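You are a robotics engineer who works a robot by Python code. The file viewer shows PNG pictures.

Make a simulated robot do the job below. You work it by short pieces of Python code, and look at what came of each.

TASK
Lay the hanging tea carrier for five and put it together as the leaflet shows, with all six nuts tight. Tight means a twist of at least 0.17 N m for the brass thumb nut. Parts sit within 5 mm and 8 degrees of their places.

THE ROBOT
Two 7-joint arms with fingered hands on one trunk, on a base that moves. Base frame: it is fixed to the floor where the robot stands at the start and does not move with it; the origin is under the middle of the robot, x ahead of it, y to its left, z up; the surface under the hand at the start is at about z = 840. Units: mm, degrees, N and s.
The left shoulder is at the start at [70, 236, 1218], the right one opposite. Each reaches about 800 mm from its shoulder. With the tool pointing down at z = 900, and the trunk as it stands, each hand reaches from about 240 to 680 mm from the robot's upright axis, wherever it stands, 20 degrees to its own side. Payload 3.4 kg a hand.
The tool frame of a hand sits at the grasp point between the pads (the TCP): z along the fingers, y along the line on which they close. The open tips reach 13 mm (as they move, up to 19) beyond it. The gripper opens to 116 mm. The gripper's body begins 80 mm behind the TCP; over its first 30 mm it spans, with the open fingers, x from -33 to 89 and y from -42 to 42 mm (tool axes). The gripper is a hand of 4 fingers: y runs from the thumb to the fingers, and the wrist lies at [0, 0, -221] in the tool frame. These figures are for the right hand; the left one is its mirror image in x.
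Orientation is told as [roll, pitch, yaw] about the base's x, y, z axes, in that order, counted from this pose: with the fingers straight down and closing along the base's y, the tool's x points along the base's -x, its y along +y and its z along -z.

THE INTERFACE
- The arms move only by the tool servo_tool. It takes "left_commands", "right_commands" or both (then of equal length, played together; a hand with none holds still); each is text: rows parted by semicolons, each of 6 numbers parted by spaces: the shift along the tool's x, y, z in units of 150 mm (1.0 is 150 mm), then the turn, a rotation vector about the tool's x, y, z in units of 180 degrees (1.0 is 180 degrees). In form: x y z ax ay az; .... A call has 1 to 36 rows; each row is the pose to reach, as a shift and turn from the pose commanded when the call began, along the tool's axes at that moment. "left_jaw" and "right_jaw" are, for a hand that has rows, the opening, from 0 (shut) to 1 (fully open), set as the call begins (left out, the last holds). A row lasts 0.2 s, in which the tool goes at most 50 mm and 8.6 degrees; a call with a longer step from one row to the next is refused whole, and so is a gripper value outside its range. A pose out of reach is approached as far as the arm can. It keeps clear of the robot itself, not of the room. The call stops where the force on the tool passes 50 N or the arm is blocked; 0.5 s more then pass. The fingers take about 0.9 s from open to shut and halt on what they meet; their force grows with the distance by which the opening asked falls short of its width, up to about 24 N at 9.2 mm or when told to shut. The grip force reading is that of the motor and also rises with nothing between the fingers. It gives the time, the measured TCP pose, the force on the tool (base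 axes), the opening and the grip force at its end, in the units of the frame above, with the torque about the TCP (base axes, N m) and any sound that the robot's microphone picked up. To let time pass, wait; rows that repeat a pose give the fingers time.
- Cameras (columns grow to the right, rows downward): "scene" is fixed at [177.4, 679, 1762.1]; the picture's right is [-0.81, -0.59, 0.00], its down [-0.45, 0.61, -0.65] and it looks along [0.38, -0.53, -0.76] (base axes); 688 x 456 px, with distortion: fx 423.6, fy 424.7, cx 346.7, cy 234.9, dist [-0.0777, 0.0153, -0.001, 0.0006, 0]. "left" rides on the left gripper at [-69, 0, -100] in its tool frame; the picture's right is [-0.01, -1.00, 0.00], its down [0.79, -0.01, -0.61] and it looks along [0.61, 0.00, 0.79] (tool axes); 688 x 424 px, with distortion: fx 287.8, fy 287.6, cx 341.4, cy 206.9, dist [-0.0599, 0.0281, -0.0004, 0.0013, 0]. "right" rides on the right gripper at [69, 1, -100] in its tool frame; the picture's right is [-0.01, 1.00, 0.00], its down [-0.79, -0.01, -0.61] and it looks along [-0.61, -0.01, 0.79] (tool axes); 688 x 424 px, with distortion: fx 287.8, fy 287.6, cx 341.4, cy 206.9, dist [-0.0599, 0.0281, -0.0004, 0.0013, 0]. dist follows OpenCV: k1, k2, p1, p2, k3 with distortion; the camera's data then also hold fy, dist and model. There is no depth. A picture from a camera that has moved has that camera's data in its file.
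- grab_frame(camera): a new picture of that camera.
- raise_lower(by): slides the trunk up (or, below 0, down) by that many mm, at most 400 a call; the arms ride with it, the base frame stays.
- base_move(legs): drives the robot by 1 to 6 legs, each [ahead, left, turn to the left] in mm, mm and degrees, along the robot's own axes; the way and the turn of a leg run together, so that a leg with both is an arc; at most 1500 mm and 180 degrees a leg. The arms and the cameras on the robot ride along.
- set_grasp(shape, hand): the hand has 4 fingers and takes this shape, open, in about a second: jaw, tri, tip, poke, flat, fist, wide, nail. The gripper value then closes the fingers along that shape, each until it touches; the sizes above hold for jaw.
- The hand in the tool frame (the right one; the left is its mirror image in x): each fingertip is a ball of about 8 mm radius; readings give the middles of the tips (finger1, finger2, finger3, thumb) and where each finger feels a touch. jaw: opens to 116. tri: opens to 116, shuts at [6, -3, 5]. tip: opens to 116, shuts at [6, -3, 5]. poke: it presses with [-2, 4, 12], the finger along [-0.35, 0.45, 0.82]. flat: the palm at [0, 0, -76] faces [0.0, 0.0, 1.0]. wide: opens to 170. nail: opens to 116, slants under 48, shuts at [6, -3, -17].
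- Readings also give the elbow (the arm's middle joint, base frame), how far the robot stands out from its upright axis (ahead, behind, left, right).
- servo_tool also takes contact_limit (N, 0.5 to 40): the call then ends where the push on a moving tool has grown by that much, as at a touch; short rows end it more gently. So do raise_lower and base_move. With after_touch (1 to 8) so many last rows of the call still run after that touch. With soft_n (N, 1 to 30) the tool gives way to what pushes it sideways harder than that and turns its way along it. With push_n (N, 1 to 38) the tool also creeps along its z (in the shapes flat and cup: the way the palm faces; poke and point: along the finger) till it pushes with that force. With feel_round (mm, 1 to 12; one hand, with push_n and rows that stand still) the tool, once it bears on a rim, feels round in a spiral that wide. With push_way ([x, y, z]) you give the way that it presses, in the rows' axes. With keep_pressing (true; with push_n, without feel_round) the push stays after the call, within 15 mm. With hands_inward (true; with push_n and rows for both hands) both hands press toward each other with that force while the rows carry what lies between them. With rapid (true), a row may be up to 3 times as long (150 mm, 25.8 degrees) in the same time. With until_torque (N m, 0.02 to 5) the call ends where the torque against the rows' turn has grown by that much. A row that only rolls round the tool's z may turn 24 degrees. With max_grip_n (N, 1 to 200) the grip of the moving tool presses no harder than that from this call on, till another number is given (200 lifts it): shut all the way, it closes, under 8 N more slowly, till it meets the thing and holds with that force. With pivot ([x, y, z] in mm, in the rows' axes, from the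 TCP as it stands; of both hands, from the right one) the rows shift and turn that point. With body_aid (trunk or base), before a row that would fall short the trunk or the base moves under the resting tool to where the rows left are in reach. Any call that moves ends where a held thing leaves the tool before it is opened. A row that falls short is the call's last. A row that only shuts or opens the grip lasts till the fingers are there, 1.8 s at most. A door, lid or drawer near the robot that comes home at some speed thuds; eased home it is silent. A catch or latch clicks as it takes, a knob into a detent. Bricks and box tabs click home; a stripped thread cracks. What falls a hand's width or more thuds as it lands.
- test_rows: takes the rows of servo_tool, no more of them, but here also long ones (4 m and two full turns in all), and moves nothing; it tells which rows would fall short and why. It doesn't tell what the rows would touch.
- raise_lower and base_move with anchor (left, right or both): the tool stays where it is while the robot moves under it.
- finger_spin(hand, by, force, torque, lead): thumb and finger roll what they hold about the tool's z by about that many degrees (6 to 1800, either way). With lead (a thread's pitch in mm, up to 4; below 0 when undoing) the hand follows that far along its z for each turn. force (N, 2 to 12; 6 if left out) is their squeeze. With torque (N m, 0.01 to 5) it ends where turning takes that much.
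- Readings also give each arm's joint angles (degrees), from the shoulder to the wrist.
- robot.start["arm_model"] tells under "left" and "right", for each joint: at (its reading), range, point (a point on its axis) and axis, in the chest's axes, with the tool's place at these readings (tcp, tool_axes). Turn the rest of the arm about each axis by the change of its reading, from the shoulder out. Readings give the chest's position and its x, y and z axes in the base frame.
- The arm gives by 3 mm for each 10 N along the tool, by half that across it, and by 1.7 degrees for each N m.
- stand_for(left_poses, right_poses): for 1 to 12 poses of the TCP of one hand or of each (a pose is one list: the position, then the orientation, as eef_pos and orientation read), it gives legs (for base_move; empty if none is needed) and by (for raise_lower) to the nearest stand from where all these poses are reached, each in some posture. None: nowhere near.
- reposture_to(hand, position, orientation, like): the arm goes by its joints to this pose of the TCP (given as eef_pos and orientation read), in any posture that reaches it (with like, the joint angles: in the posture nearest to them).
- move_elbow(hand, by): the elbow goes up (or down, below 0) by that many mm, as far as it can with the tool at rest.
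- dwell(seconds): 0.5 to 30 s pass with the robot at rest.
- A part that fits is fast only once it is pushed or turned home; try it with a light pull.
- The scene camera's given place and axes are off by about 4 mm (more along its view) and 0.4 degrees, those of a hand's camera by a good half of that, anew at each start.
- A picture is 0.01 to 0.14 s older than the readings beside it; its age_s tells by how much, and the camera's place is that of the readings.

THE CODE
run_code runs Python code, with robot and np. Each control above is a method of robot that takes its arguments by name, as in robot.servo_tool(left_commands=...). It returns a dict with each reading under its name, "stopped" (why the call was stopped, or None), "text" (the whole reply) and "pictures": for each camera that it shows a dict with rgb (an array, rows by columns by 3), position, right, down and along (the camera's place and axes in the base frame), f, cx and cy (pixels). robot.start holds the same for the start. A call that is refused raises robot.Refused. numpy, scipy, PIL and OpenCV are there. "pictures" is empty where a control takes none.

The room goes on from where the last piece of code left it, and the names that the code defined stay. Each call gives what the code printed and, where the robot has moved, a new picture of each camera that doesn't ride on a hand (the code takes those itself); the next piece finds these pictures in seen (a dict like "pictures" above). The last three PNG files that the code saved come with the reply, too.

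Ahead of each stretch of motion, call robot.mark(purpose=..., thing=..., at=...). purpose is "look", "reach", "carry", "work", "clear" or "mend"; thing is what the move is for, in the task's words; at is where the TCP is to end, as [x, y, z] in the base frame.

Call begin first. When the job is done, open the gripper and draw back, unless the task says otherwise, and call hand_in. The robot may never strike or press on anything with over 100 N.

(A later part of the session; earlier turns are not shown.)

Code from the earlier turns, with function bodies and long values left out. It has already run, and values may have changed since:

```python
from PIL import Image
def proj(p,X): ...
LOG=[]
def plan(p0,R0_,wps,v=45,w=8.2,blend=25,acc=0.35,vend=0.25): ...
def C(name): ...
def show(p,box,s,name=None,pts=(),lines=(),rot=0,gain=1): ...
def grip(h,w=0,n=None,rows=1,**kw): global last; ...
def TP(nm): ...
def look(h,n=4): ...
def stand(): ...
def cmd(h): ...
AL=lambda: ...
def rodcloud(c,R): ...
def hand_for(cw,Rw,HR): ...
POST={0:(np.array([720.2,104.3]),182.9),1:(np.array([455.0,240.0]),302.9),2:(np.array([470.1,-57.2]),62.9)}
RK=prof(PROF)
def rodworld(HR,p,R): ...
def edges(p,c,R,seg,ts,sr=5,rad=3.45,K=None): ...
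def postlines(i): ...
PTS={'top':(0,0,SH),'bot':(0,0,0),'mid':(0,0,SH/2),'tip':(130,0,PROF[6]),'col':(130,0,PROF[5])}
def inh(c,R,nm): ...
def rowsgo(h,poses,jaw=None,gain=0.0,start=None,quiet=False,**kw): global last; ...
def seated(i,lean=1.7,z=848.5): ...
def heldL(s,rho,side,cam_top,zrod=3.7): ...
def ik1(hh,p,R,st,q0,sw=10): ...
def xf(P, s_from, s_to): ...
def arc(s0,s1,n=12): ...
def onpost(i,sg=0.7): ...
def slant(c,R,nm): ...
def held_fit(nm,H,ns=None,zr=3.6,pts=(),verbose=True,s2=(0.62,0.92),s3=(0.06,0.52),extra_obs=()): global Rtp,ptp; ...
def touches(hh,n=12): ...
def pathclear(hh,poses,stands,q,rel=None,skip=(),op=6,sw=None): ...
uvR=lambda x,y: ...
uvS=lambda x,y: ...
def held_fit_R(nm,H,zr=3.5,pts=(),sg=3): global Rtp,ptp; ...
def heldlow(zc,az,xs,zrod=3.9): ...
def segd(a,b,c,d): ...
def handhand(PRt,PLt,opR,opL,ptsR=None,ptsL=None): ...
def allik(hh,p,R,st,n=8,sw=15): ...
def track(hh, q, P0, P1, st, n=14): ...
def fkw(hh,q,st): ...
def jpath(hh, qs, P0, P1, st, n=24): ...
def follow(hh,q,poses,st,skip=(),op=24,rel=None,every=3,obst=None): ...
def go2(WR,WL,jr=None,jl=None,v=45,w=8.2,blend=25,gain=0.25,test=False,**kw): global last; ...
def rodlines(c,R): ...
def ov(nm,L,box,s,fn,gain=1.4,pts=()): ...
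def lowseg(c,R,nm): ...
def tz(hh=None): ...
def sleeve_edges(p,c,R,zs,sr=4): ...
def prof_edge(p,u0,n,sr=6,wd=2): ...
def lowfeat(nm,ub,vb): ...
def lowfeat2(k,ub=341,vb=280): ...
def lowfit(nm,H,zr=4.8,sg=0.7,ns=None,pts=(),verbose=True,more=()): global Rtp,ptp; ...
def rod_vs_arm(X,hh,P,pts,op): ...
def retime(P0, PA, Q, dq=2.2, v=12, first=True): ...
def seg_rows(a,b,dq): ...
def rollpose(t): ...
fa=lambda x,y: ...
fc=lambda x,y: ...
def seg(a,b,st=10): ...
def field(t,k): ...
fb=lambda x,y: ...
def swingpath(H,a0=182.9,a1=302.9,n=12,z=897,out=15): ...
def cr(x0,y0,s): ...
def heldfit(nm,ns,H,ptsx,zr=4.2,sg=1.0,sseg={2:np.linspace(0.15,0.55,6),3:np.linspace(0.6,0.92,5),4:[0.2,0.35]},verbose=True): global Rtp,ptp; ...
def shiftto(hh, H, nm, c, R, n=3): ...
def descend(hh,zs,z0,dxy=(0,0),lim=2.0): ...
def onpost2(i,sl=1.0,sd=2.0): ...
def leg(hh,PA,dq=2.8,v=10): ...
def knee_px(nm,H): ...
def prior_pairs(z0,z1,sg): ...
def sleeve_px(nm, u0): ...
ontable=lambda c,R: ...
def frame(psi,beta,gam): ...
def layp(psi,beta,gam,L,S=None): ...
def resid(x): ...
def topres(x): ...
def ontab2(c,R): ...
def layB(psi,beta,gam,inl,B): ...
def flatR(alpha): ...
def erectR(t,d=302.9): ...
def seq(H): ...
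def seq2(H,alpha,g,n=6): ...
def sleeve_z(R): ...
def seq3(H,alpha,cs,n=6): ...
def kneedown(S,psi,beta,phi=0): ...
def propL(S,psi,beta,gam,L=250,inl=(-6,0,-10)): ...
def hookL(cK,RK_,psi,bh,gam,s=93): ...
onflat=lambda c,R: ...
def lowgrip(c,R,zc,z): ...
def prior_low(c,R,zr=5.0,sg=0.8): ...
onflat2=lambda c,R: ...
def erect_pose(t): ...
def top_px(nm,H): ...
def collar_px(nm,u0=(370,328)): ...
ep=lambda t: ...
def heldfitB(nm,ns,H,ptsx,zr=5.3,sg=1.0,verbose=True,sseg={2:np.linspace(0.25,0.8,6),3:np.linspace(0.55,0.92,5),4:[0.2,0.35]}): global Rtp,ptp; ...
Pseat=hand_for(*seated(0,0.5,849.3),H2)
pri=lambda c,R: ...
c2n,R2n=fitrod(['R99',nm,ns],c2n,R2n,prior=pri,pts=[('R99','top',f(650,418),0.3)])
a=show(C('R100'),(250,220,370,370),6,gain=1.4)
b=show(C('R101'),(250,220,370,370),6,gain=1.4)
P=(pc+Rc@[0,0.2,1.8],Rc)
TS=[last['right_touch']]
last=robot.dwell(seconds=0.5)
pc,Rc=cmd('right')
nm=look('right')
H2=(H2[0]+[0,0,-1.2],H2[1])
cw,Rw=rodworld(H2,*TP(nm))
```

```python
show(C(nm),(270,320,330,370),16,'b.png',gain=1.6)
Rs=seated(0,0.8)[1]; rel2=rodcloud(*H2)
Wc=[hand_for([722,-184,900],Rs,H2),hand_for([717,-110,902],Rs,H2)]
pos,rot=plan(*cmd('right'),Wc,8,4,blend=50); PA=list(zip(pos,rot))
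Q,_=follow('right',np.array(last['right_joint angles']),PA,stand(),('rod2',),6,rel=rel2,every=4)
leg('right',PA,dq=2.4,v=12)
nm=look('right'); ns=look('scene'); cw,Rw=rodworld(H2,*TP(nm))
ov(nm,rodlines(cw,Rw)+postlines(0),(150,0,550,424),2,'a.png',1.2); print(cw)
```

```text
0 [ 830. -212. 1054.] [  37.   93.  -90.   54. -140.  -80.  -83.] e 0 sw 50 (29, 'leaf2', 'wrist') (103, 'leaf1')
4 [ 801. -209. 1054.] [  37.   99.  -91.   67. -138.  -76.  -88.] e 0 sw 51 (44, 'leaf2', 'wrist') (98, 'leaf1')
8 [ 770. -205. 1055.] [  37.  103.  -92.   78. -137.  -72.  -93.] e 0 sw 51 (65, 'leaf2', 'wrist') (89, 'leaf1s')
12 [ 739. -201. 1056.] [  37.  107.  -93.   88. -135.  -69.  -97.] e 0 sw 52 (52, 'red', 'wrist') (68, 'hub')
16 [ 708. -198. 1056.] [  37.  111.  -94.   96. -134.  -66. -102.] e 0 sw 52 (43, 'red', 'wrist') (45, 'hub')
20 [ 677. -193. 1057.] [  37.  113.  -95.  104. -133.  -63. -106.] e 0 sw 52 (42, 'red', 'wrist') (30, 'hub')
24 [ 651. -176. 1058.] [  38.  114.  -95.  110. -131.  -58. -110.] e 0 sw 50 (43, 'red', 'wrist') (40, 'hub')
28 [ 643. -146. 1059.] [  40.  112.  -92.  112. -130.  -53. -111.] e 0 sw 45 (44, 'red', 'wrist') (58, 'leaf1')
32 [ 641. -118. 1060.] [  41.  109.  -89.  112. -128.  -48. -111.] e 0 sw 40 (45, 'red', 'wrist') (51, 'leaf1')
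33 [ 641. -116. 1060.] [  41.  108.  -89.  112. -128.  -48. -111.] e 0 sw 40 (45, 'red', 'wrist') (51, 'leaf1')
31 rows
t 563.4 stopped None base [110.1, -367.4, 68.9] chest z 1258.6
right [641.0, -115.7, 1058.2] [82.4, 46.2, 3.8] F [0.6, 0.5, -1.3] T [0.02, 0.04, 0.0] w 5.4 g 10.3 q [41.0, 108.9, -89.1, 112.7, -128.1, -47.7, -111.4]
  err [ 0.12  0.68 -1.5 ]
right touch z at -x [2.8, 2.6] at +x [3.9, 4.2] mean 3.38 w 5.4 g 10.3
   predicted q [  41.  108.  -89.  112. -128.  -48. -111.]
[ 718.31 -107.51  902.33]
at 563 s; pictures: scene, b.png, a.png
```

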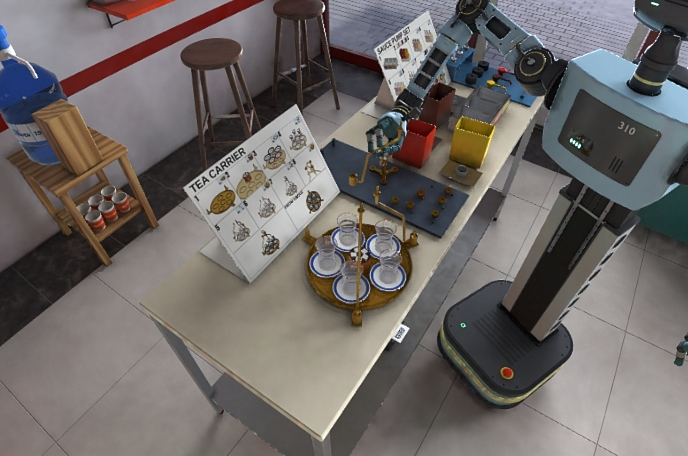

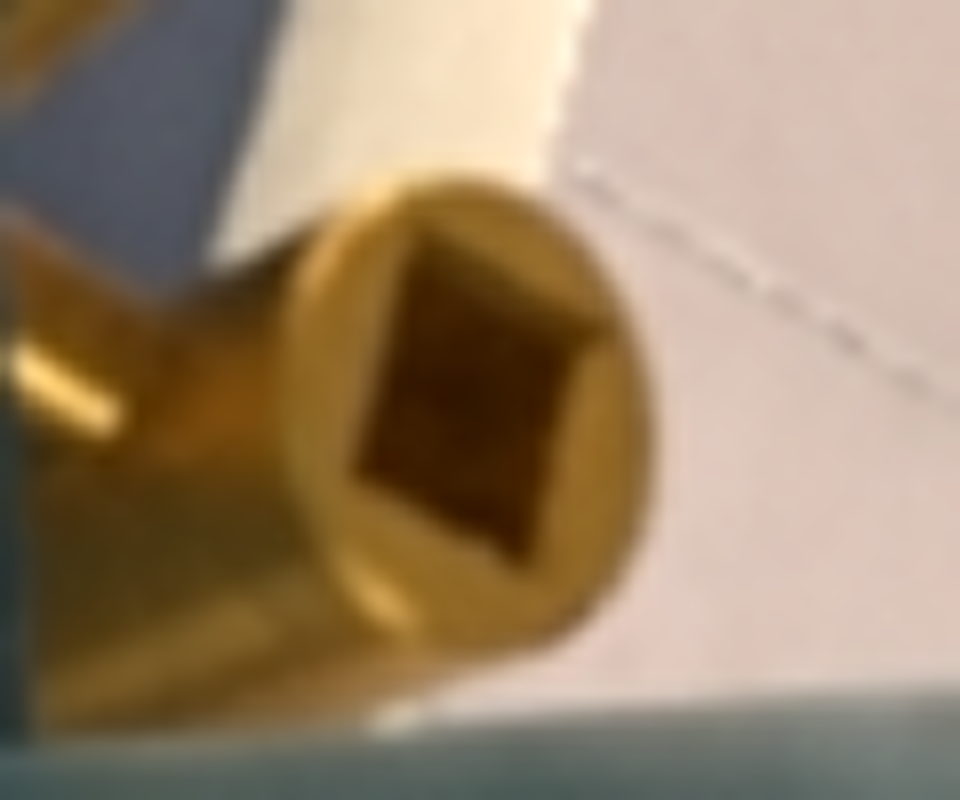

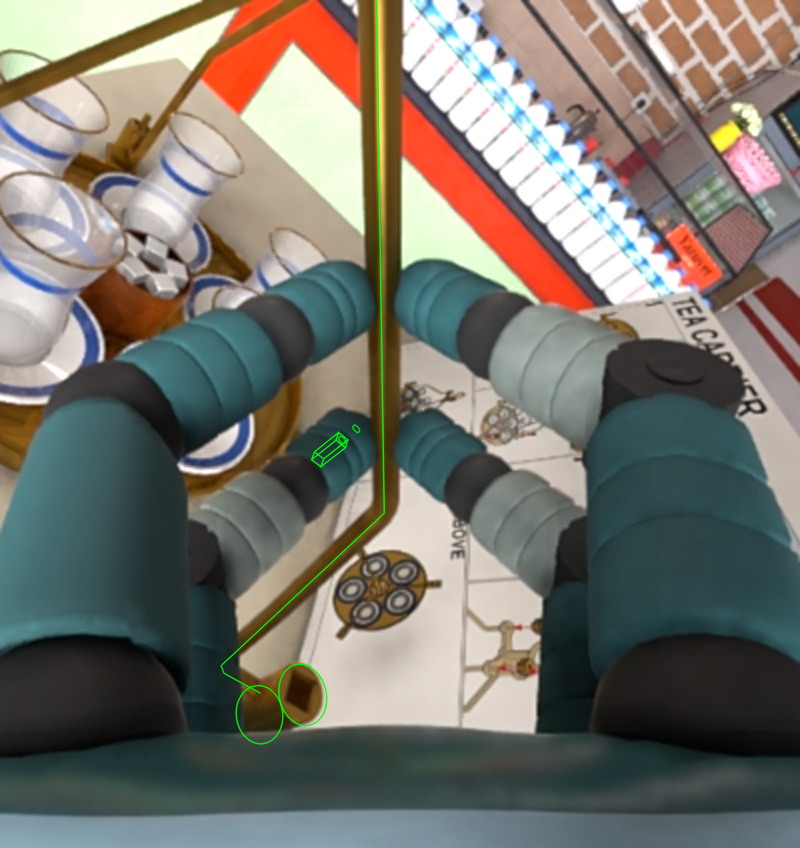

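```python
print(sleeve_px('R102',(299,345)),sleeve_px(nm,(299,345)))
cw,Rw=heldfit(nm,ns,H2,[(nm,'top',sleeve_px(nm,(299,345))+[0.3,0.6],0.4)],zr=3.4,sseg={2:np.linspace(0.15,0.9,8),4:[0.2,0.35]})
H2=inh(cw,Rw,nm); rel2=rodcloud(*H2)
Wc=[hand_for([720.2,104.3,900],Rs,H2)]
pos,rot=plan(*cmd('right'),Wc,8,4,blend=50); PA=list(zip(pos,rot))
Q,_=follow('right',np.array(last['right_joint angles']),PA,stand(),('rod2',),6,rel=rel2,every=4)
leg('right',PA,dq=2.2,v=12)
nm=look('right'); ns=look('scene'); cw,Rw=rodworld(H2,*TP(nm)); print(sleeve_px(nm,(299,345)))
ov(nm,rodlines(cw,Rw)+postlines(0),(240,290,340,380),10,'a.png',1.6); print(cw)
u=proj(C(ns),cw); print(u); ov(ns,rodlines(cw,Rw)+postlines(0),(285,205,335,255),16,'b.png',1.5); show(C(ns),(285,205,335,255),16,'c.png',gain=1.5);
```

```text
[298.76 344.79] [299.33 345.62]
rms 0.61 bot [ 715.7 -108.3  904. ] +- [0.7 0.9 1.2] z_rod [-0.9  0.4] dir 184.0 +- [1.  0.1 1.9] cam [-1.3  0.6 -0.2  0.1  0.   0. ]
R103 39 slant in tool [array([-19. ,  -1. ,   2.6]), array([19. , -0.9,  2.7])] s 39.2
  res pts [('R103', array([ 0.13, -1.45]))]
0 [ 641. -114. 1060.] [  41.  109.  -88.  112. -128.  -47. -110.] e 0 sw 39 (46, 'red', 'wrist') (53, 'leaf1')
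4 [ 642.  -84. 1059.] [  42.  104.  -86.  111. -128.  -43. -110.] e 0 sw 35 (52, 'red', 'wrist') (52, 'leaf1')
8 [ 643.  -52. 1059.] [  44.   99.  -83.  108. -127.  -38. -110.] e 0 sw 29 (67, 'red', 'wrist') (50, 'leaf1')
12 [ 643.  -20. 1058.] [  45.   94.  -81.  105. -128.  -34. -109.] e 0 sw 25 (78, 'hub', 'wrist') (48, 'leaf1')
16 [ 644.   12. 1057.] [  47.   89.  -79.  101. -129.  -30. -108.] e 0 sw 20 (77, 'hub', 'wrist') (39, 'g2')
20 [ 645.   44. 1057.] [  49.   83.  -78.   97. -131.  -27. -105.] e 0 sw 15 (72, 'g2', 'prox') (31, 'g2')
24 [ 646.   76. 1056.] [  51.   77.  -78.   92. -134.  -24. -103.] e 0 sw 11 (66, 'g2', 'prox') (39, 'g2')
28 [ 646.   98. 1056.] [  54.   73.  -78.   87. -137.  -23. -100.] e 0 sw 9 (67, 'g2', 'prox') (40, 'leaf1')
21 rows
t 568.2 stopped None base [110.1, -367.4, 68.9] chest z 1258.7
right [645.0, 95.7, 1052.9] [82.7, 46.4, 2.8] F [0.2, 0.2, -1.5] T [0.01, 0.05, 0.02] w 5.4 g 10.3 q [55.5, 73.4, -80.9, 89.1, -133.3, -22.5, -103.1]
  err [-1.36 -2.33 -2.95]
right touch z at -x [2.8, 4.2] at +x [4.4, 3.0] mean 3.6 w 5.4 g 10.3
   predicted q [  54.   73.  -78.   87. -137.  -23. -100.]
[299.48 346.7 ]
[719.29 101.93 897.88]
[306.97 224.59]
at 568 s; pictures: scene, a.png, b.png, c.png
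```

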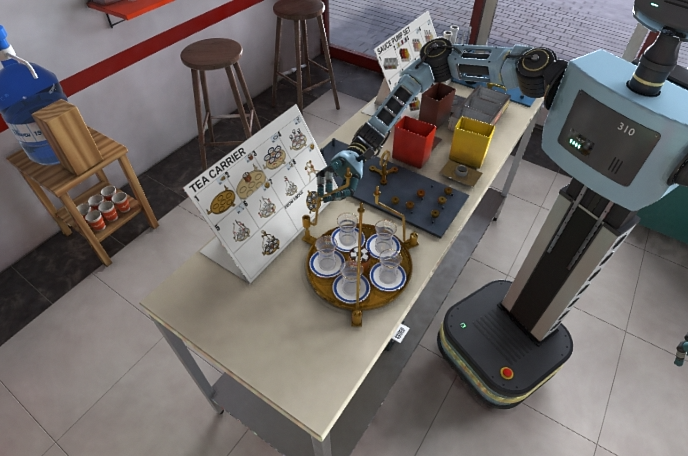

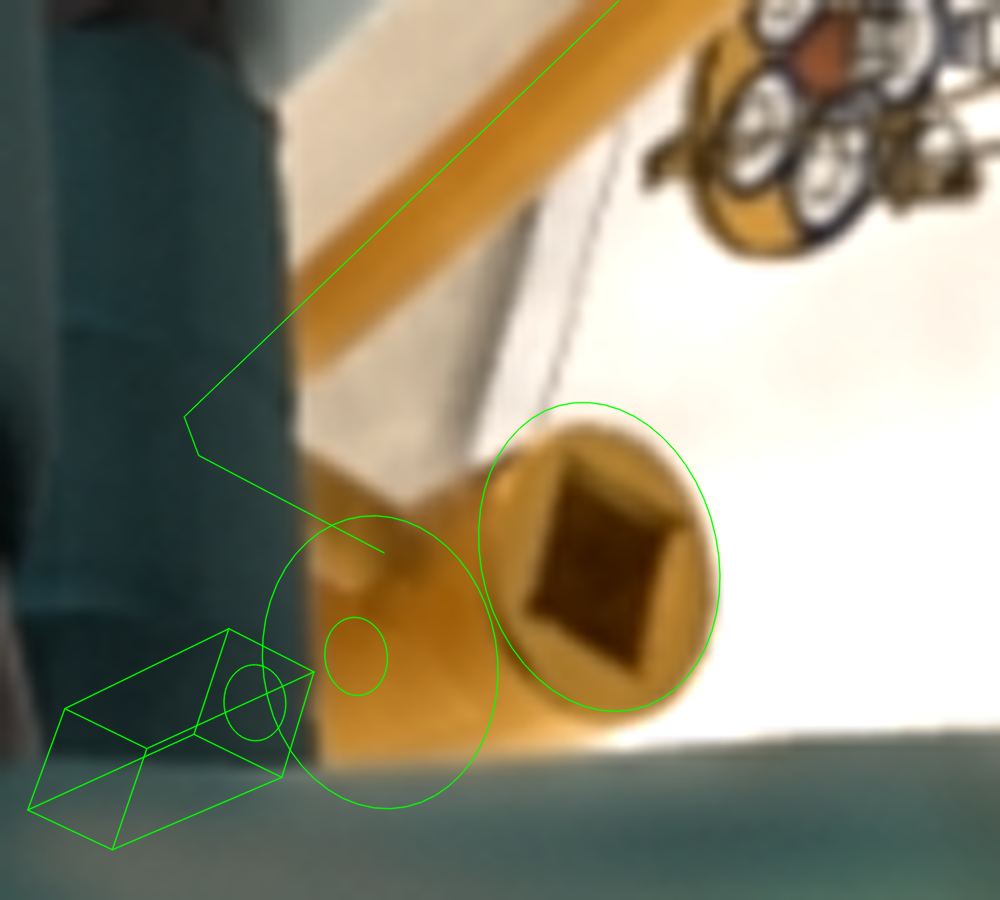

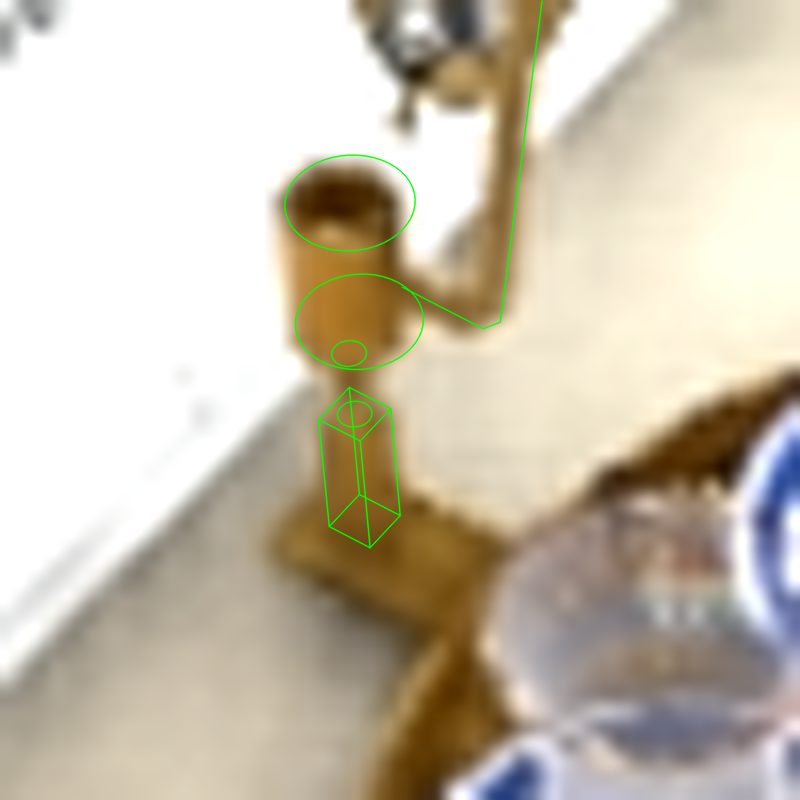

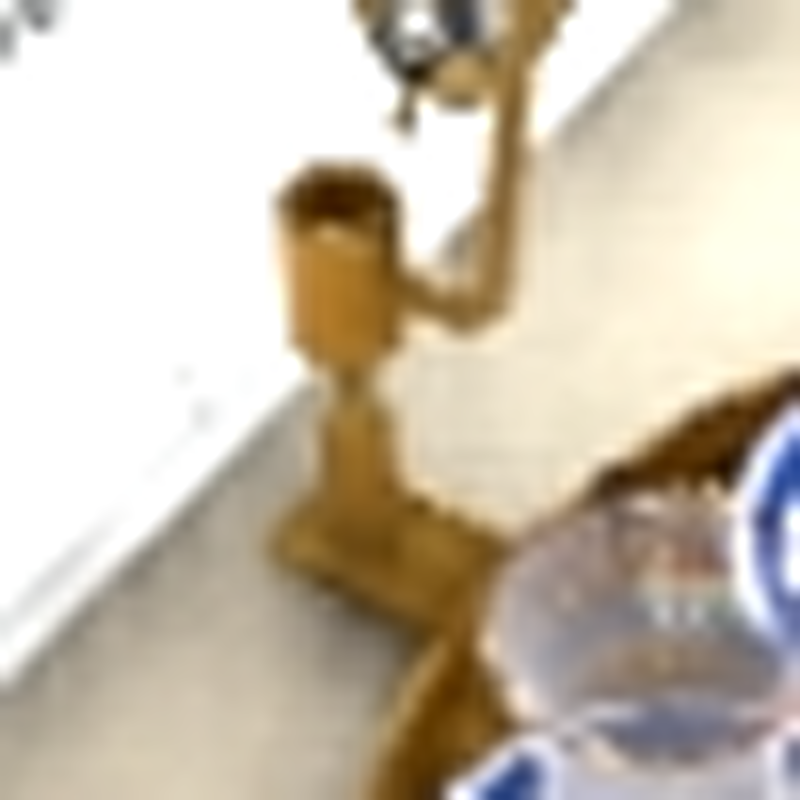

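```python
f=cr(240,290,10); g_=cr(285,205,16)
cw,Rw=heldfit(nm,ns,H2,[(nm,'top',f(598,568),0.3),(ns,'top',g_(339,207),0.15),(ns,'bot',g_(349,325),0.3)],zr=3.0,sg=1.5,sseg={2:np.linspace(0.1,0.5,6)})
print(cw,'diff',cw[:2]-POST[0][0])
ov(nm,rodlines(cw,Rw)+postlines(0),(240,290,340,380),10,'a.png',1.6); ov(ns,rodlines(cw,Rw)+postlines(0),(285,205,335,255),16,'b.png',1.5);
```

```text
rms 1.06 bot [721.4 102.5 896.4] +- [0.7 0.8 1. ] z_rod [-0.9  0.4] dir 183.0 +- [1.  0.1 1.8] cam [-0.2  0.5 -0.6  0.  -0.1  0.1]
R104 31 slant in tool [array([-19. ,  -0.5,   3.1]), array([19. , -0.4,  3.3])] s 41.7
  res pts [('R104', array([ 1.56, -0.49])), ('S72', array([-0.06, -0.11])), ('S72', array([-0.07, -0.1 ]))]
[721.42 102.48 896.35] diff [ 1.22 -1.82]
at 568 s; pictures: a.png, b.png
```

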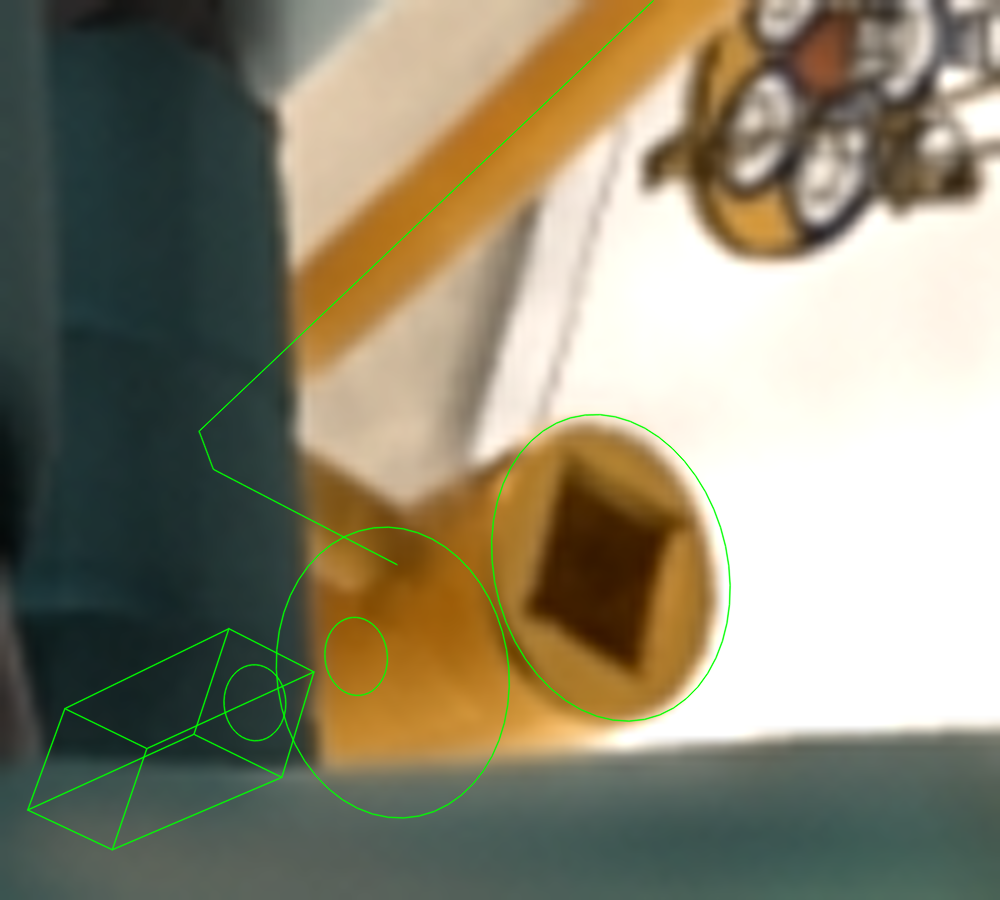

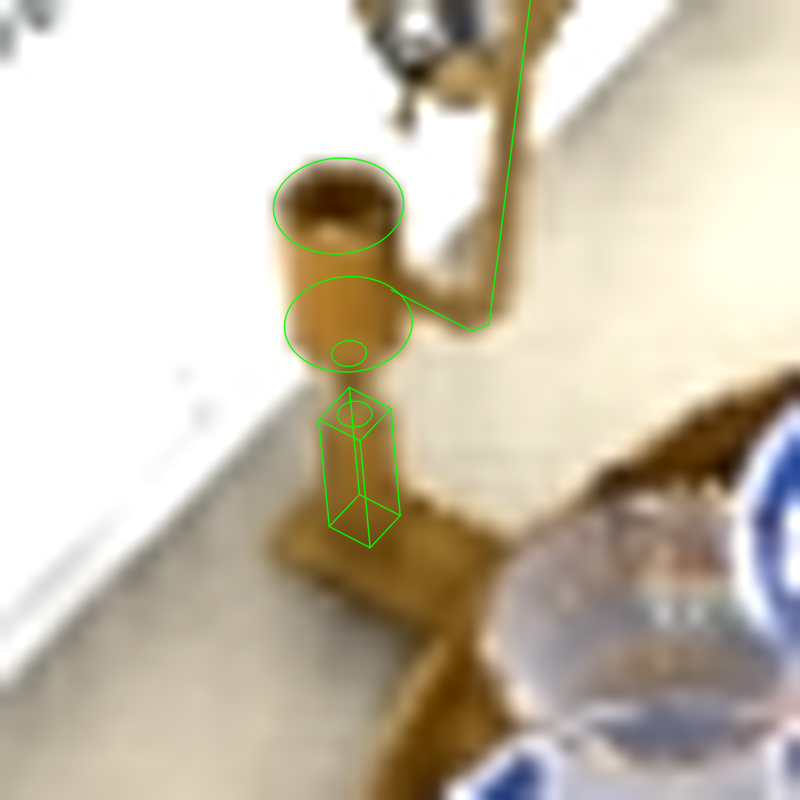

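```python
H2=inh(cw,Rw,nm)
descend('right',[895.5,893.5,891,888.5,886,883.5,881,879],896.35,dxy=(-0.7,1.1),lim=2.0); tz('right')
nm=look('right'); ns=look('scene'); cw,Rw=rodworld(H2,*TP(nm)); print(cw,sleeve_px(nm,(299,345)))
ov(nm,rodlines(cw,Rw)+postlines(0),(240,290,340,380),10,'a.png',1.6); ov(ns,rodlines(cw,Rw)+postlines(0),(285,205,335,255),16,'b.png',1.5);
```

```text
t 570.2 stopped None base [110.1, -367.4, 68.9] chest z 1258.7
right [645.7, 97.6, 1037.5] [82.7, 46.4, 2.8] F [0.3, 0.4, -1.6] T [0.01, 0.05, 0.0] w 5.4 g 9.6 q [53.7, 71.7, -80.8, 86.8, -132.6, -24.1, -104.8]
  err [ 0.04 -1.53 -1.  ]
right touch z at -x [2.8, 3.5] at +x [2.9, 2.3] mean 2.88 w 5.4 g 9.6
[721.95 104.71 881.45] [299.32 346.54]
at 570 s; pictures: scene, a.png, b.png
```

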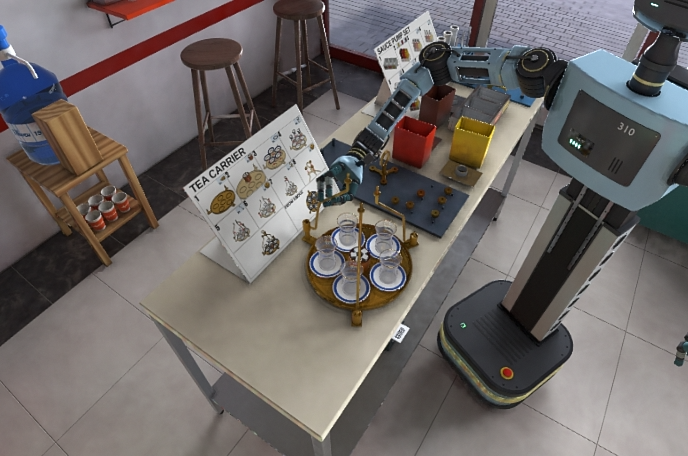

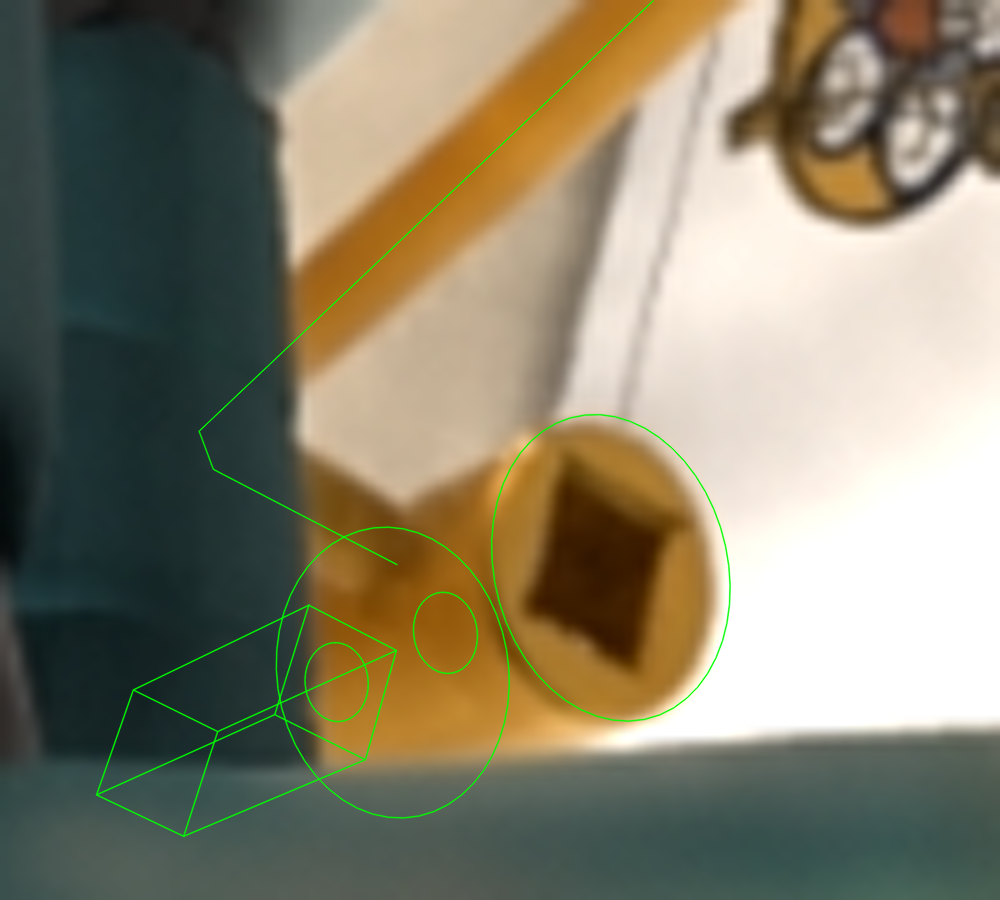

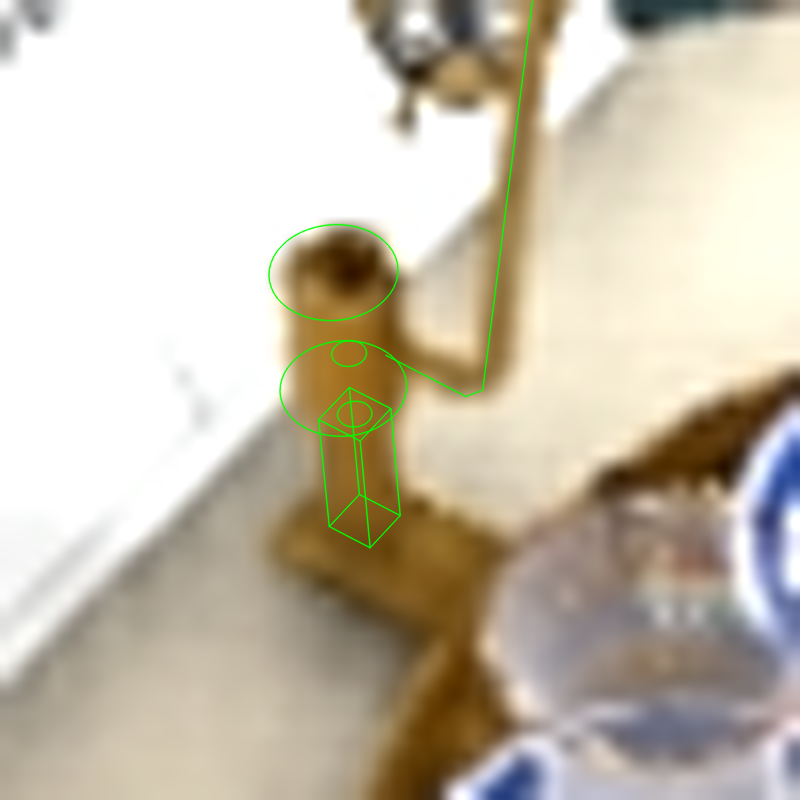

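```python
descend('right',[879.5,877.5,875.5,873.5,871,868,864,860,856,853,851,849.5],881.45,dxy=(-0.5,0),lim=2.2); tz('right')
nm=look('right'); ns=look('scene'); cw,Rw=rodworld(H2,*TP(nm)); print(cw,sleeve_px(nm,(299,345)))
ov(nm,rodlines(cw,Rw)+postlines(0),(240,290,340,380),10,'a.png',1.6); ov(ns,rodlines(cw,Rw)+postlines(0),(285,205,335,255),16,'b.png',1.5);
```

```text
t 571.7 stopped stopped in row 5 (right hand): the force on the tool changed by as much as was asked; the commanded pose now lies on the row's line, as far along as the tool got base [110.1, -367.4, 68.9] chest z 1258.7
right [646.8, 98.9, 1033.2] [82.7, 46.4, 2.8] F [0.3, -0.1, 0.4] T [-0.03, 0.07, 0.0] w 5.4 g 10.1 q [53.3, 70.9, -80.8, 85.7, -132.7, -24.6, -104.9]
  err [0. 0. 0.]
right touch z at -x [3.4, 2.9] at +x [3.7, 3.6] mean 3.4 w 5.4 g 10.1
[722.81 105.29 876.15] [299.31 346.45]
at 572 s; pictures: scene, a.png, b.png
```

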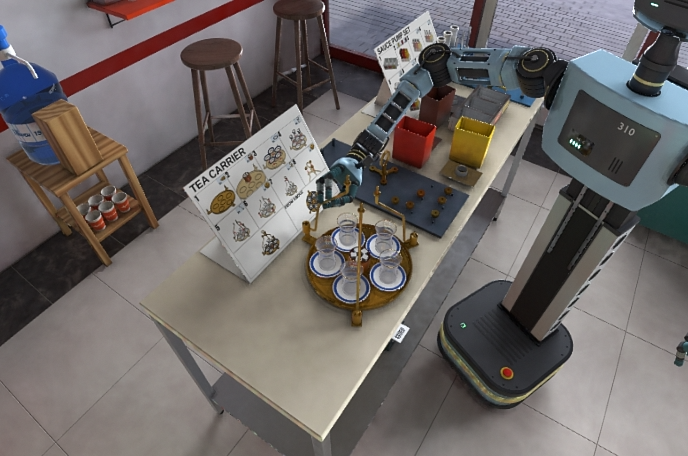

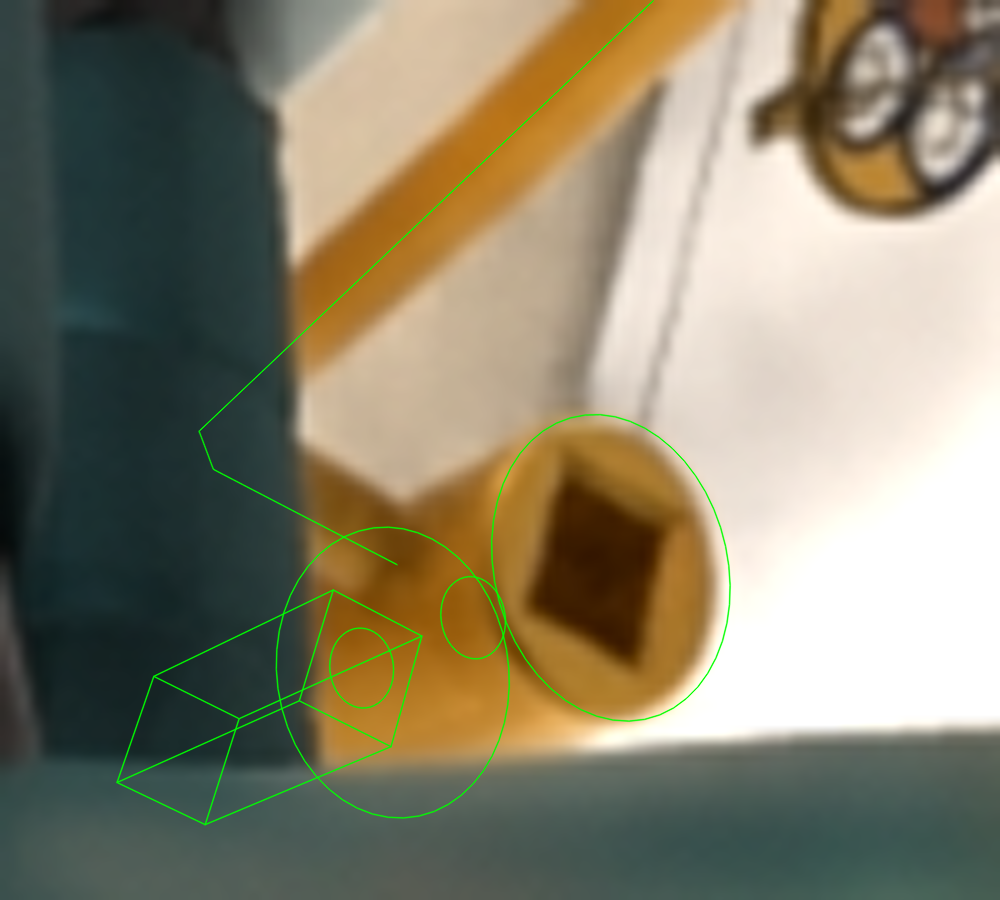

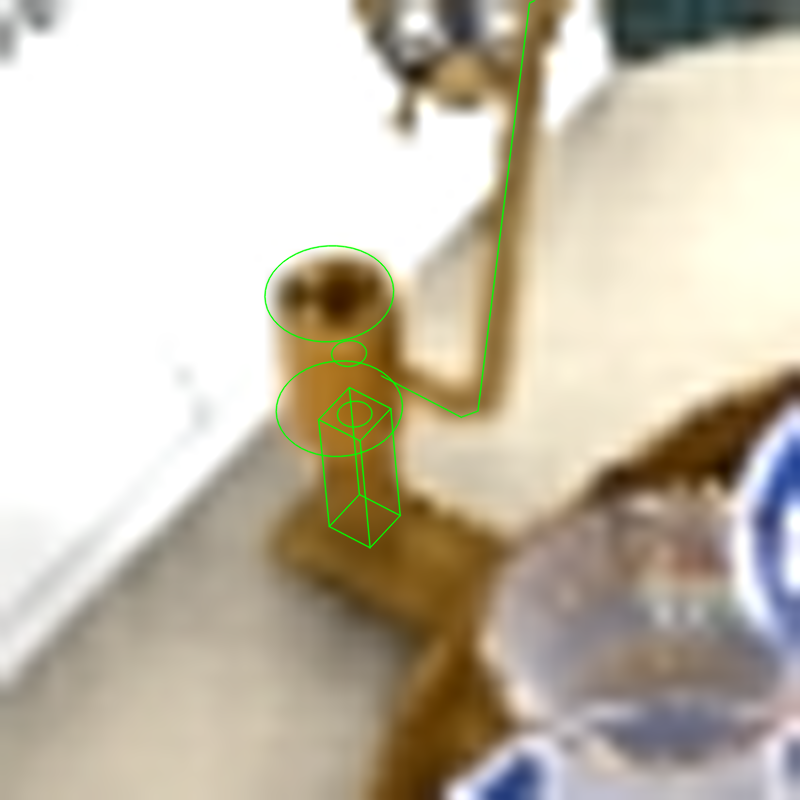

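```python
descend('right',[876.5,876.3,875.5,874.5,873,871,868,864,860,856,853,851,849.5],876.15,dxy=(-2.0,-0.8),lim=2.2); tz('right')
nm=look('right'); ns=look('scene'); cw,Rw=rodworld(H2,*TP(nm)); print(cw,sleeve_px(nm,(299,345)))
ov(nm,rodlines(cw,Rw)+postlines(0),(240,290,340,380),10,'a.png',1.6); ov(ns,rodlines(cw,Rw)+postlines(0),(285,205,335,255),16,'b.png',1.5);
```

```text
t 574.7 stopped stopped in row 12 (right hand): the force on the tool changed by as much as was asked; the commanded pose now lies on the row's line, as far along as the tool got base [110.1, -367.4, 68.9] chest z 1258.7
right [641.4, 98.0, 1013.1] [82.8, 46.2, 2.9] F [-0.5, -0.2, 0.1] T [0.01, 0.04, 0.03] w 5.5 g 10.1 q [50.4, 69.1, -80.2, 83.9, -131.2, -26.4, -107.8]
  err [0. 0. 0.]
right touch z at -x [3.6, 3.2] at +x [2.7, 3.4] mean 3.22 w 5.5 g 10.1
[718.36 104.55 857.25] [302.45 346.87]
at 575 s; pictures: scene, a.png, b.png
```

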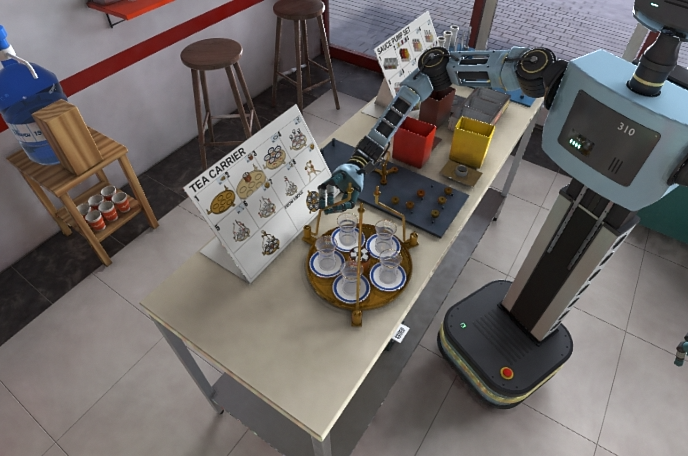

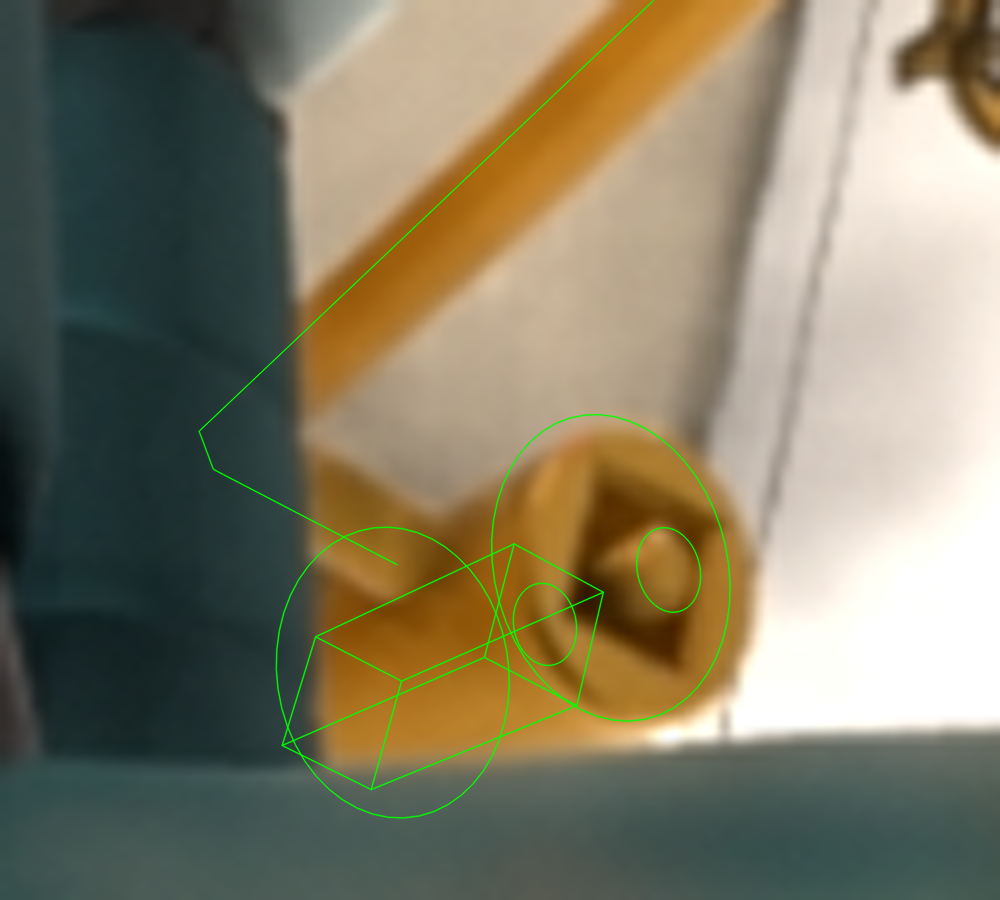

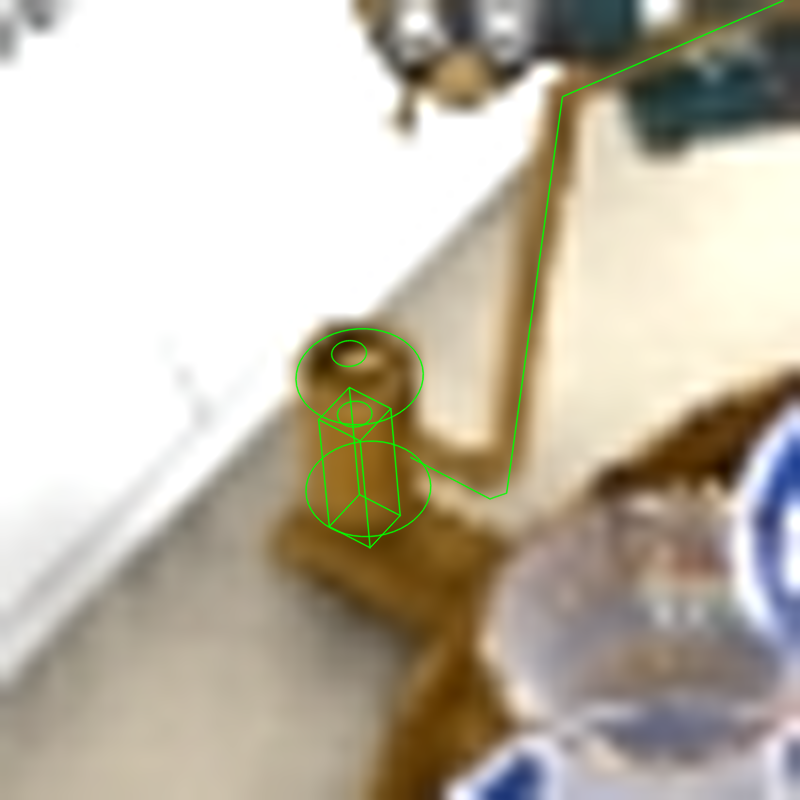

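```python
descend('right',[857.5,857,855.5,853.5,851.5,850,848.5,847.5],857.25,dxy=(3.2,0),lim=2.8); tz('right')
nm=look('right'); ns=look('scene'); cw,Rw=rodworld(H2,*TP(nm)); print(cw,sleeve_px(nm,(302,346)))
ov(nm,rodlines(cw,Rw)+postlines(0),(240,290,340,380),10,'a.png',1.6); ov(ns,rodlines(cw,Rw)+postlines(0),(285,205,335,255),16,'b.png',1.5);
```

```text
t 576.6 stopped None base [110.1, -367.4, 68.9] chest z 1258.8
right [645.7, 98.3, 1004.0] [82.8, 46.3, 2.9] F [-0.9, -0.9, 1.4] T [-0.04, 0.07, 0.0] w 5.5 g 10.1 q [50.2, 67.7, -80.8, 81.2, -132.1, -28.0, -106.9]
  err [1.1  0.3  0.65]
right touch z at -x [3.2, 2.3] at +x [2.9, 2.6] mean 2.75 w 5.5 g 10.1
[722.31 104.91 847.55] [297.86 348.62]
at 577 s; pictures: scene, a.png, b.png
```

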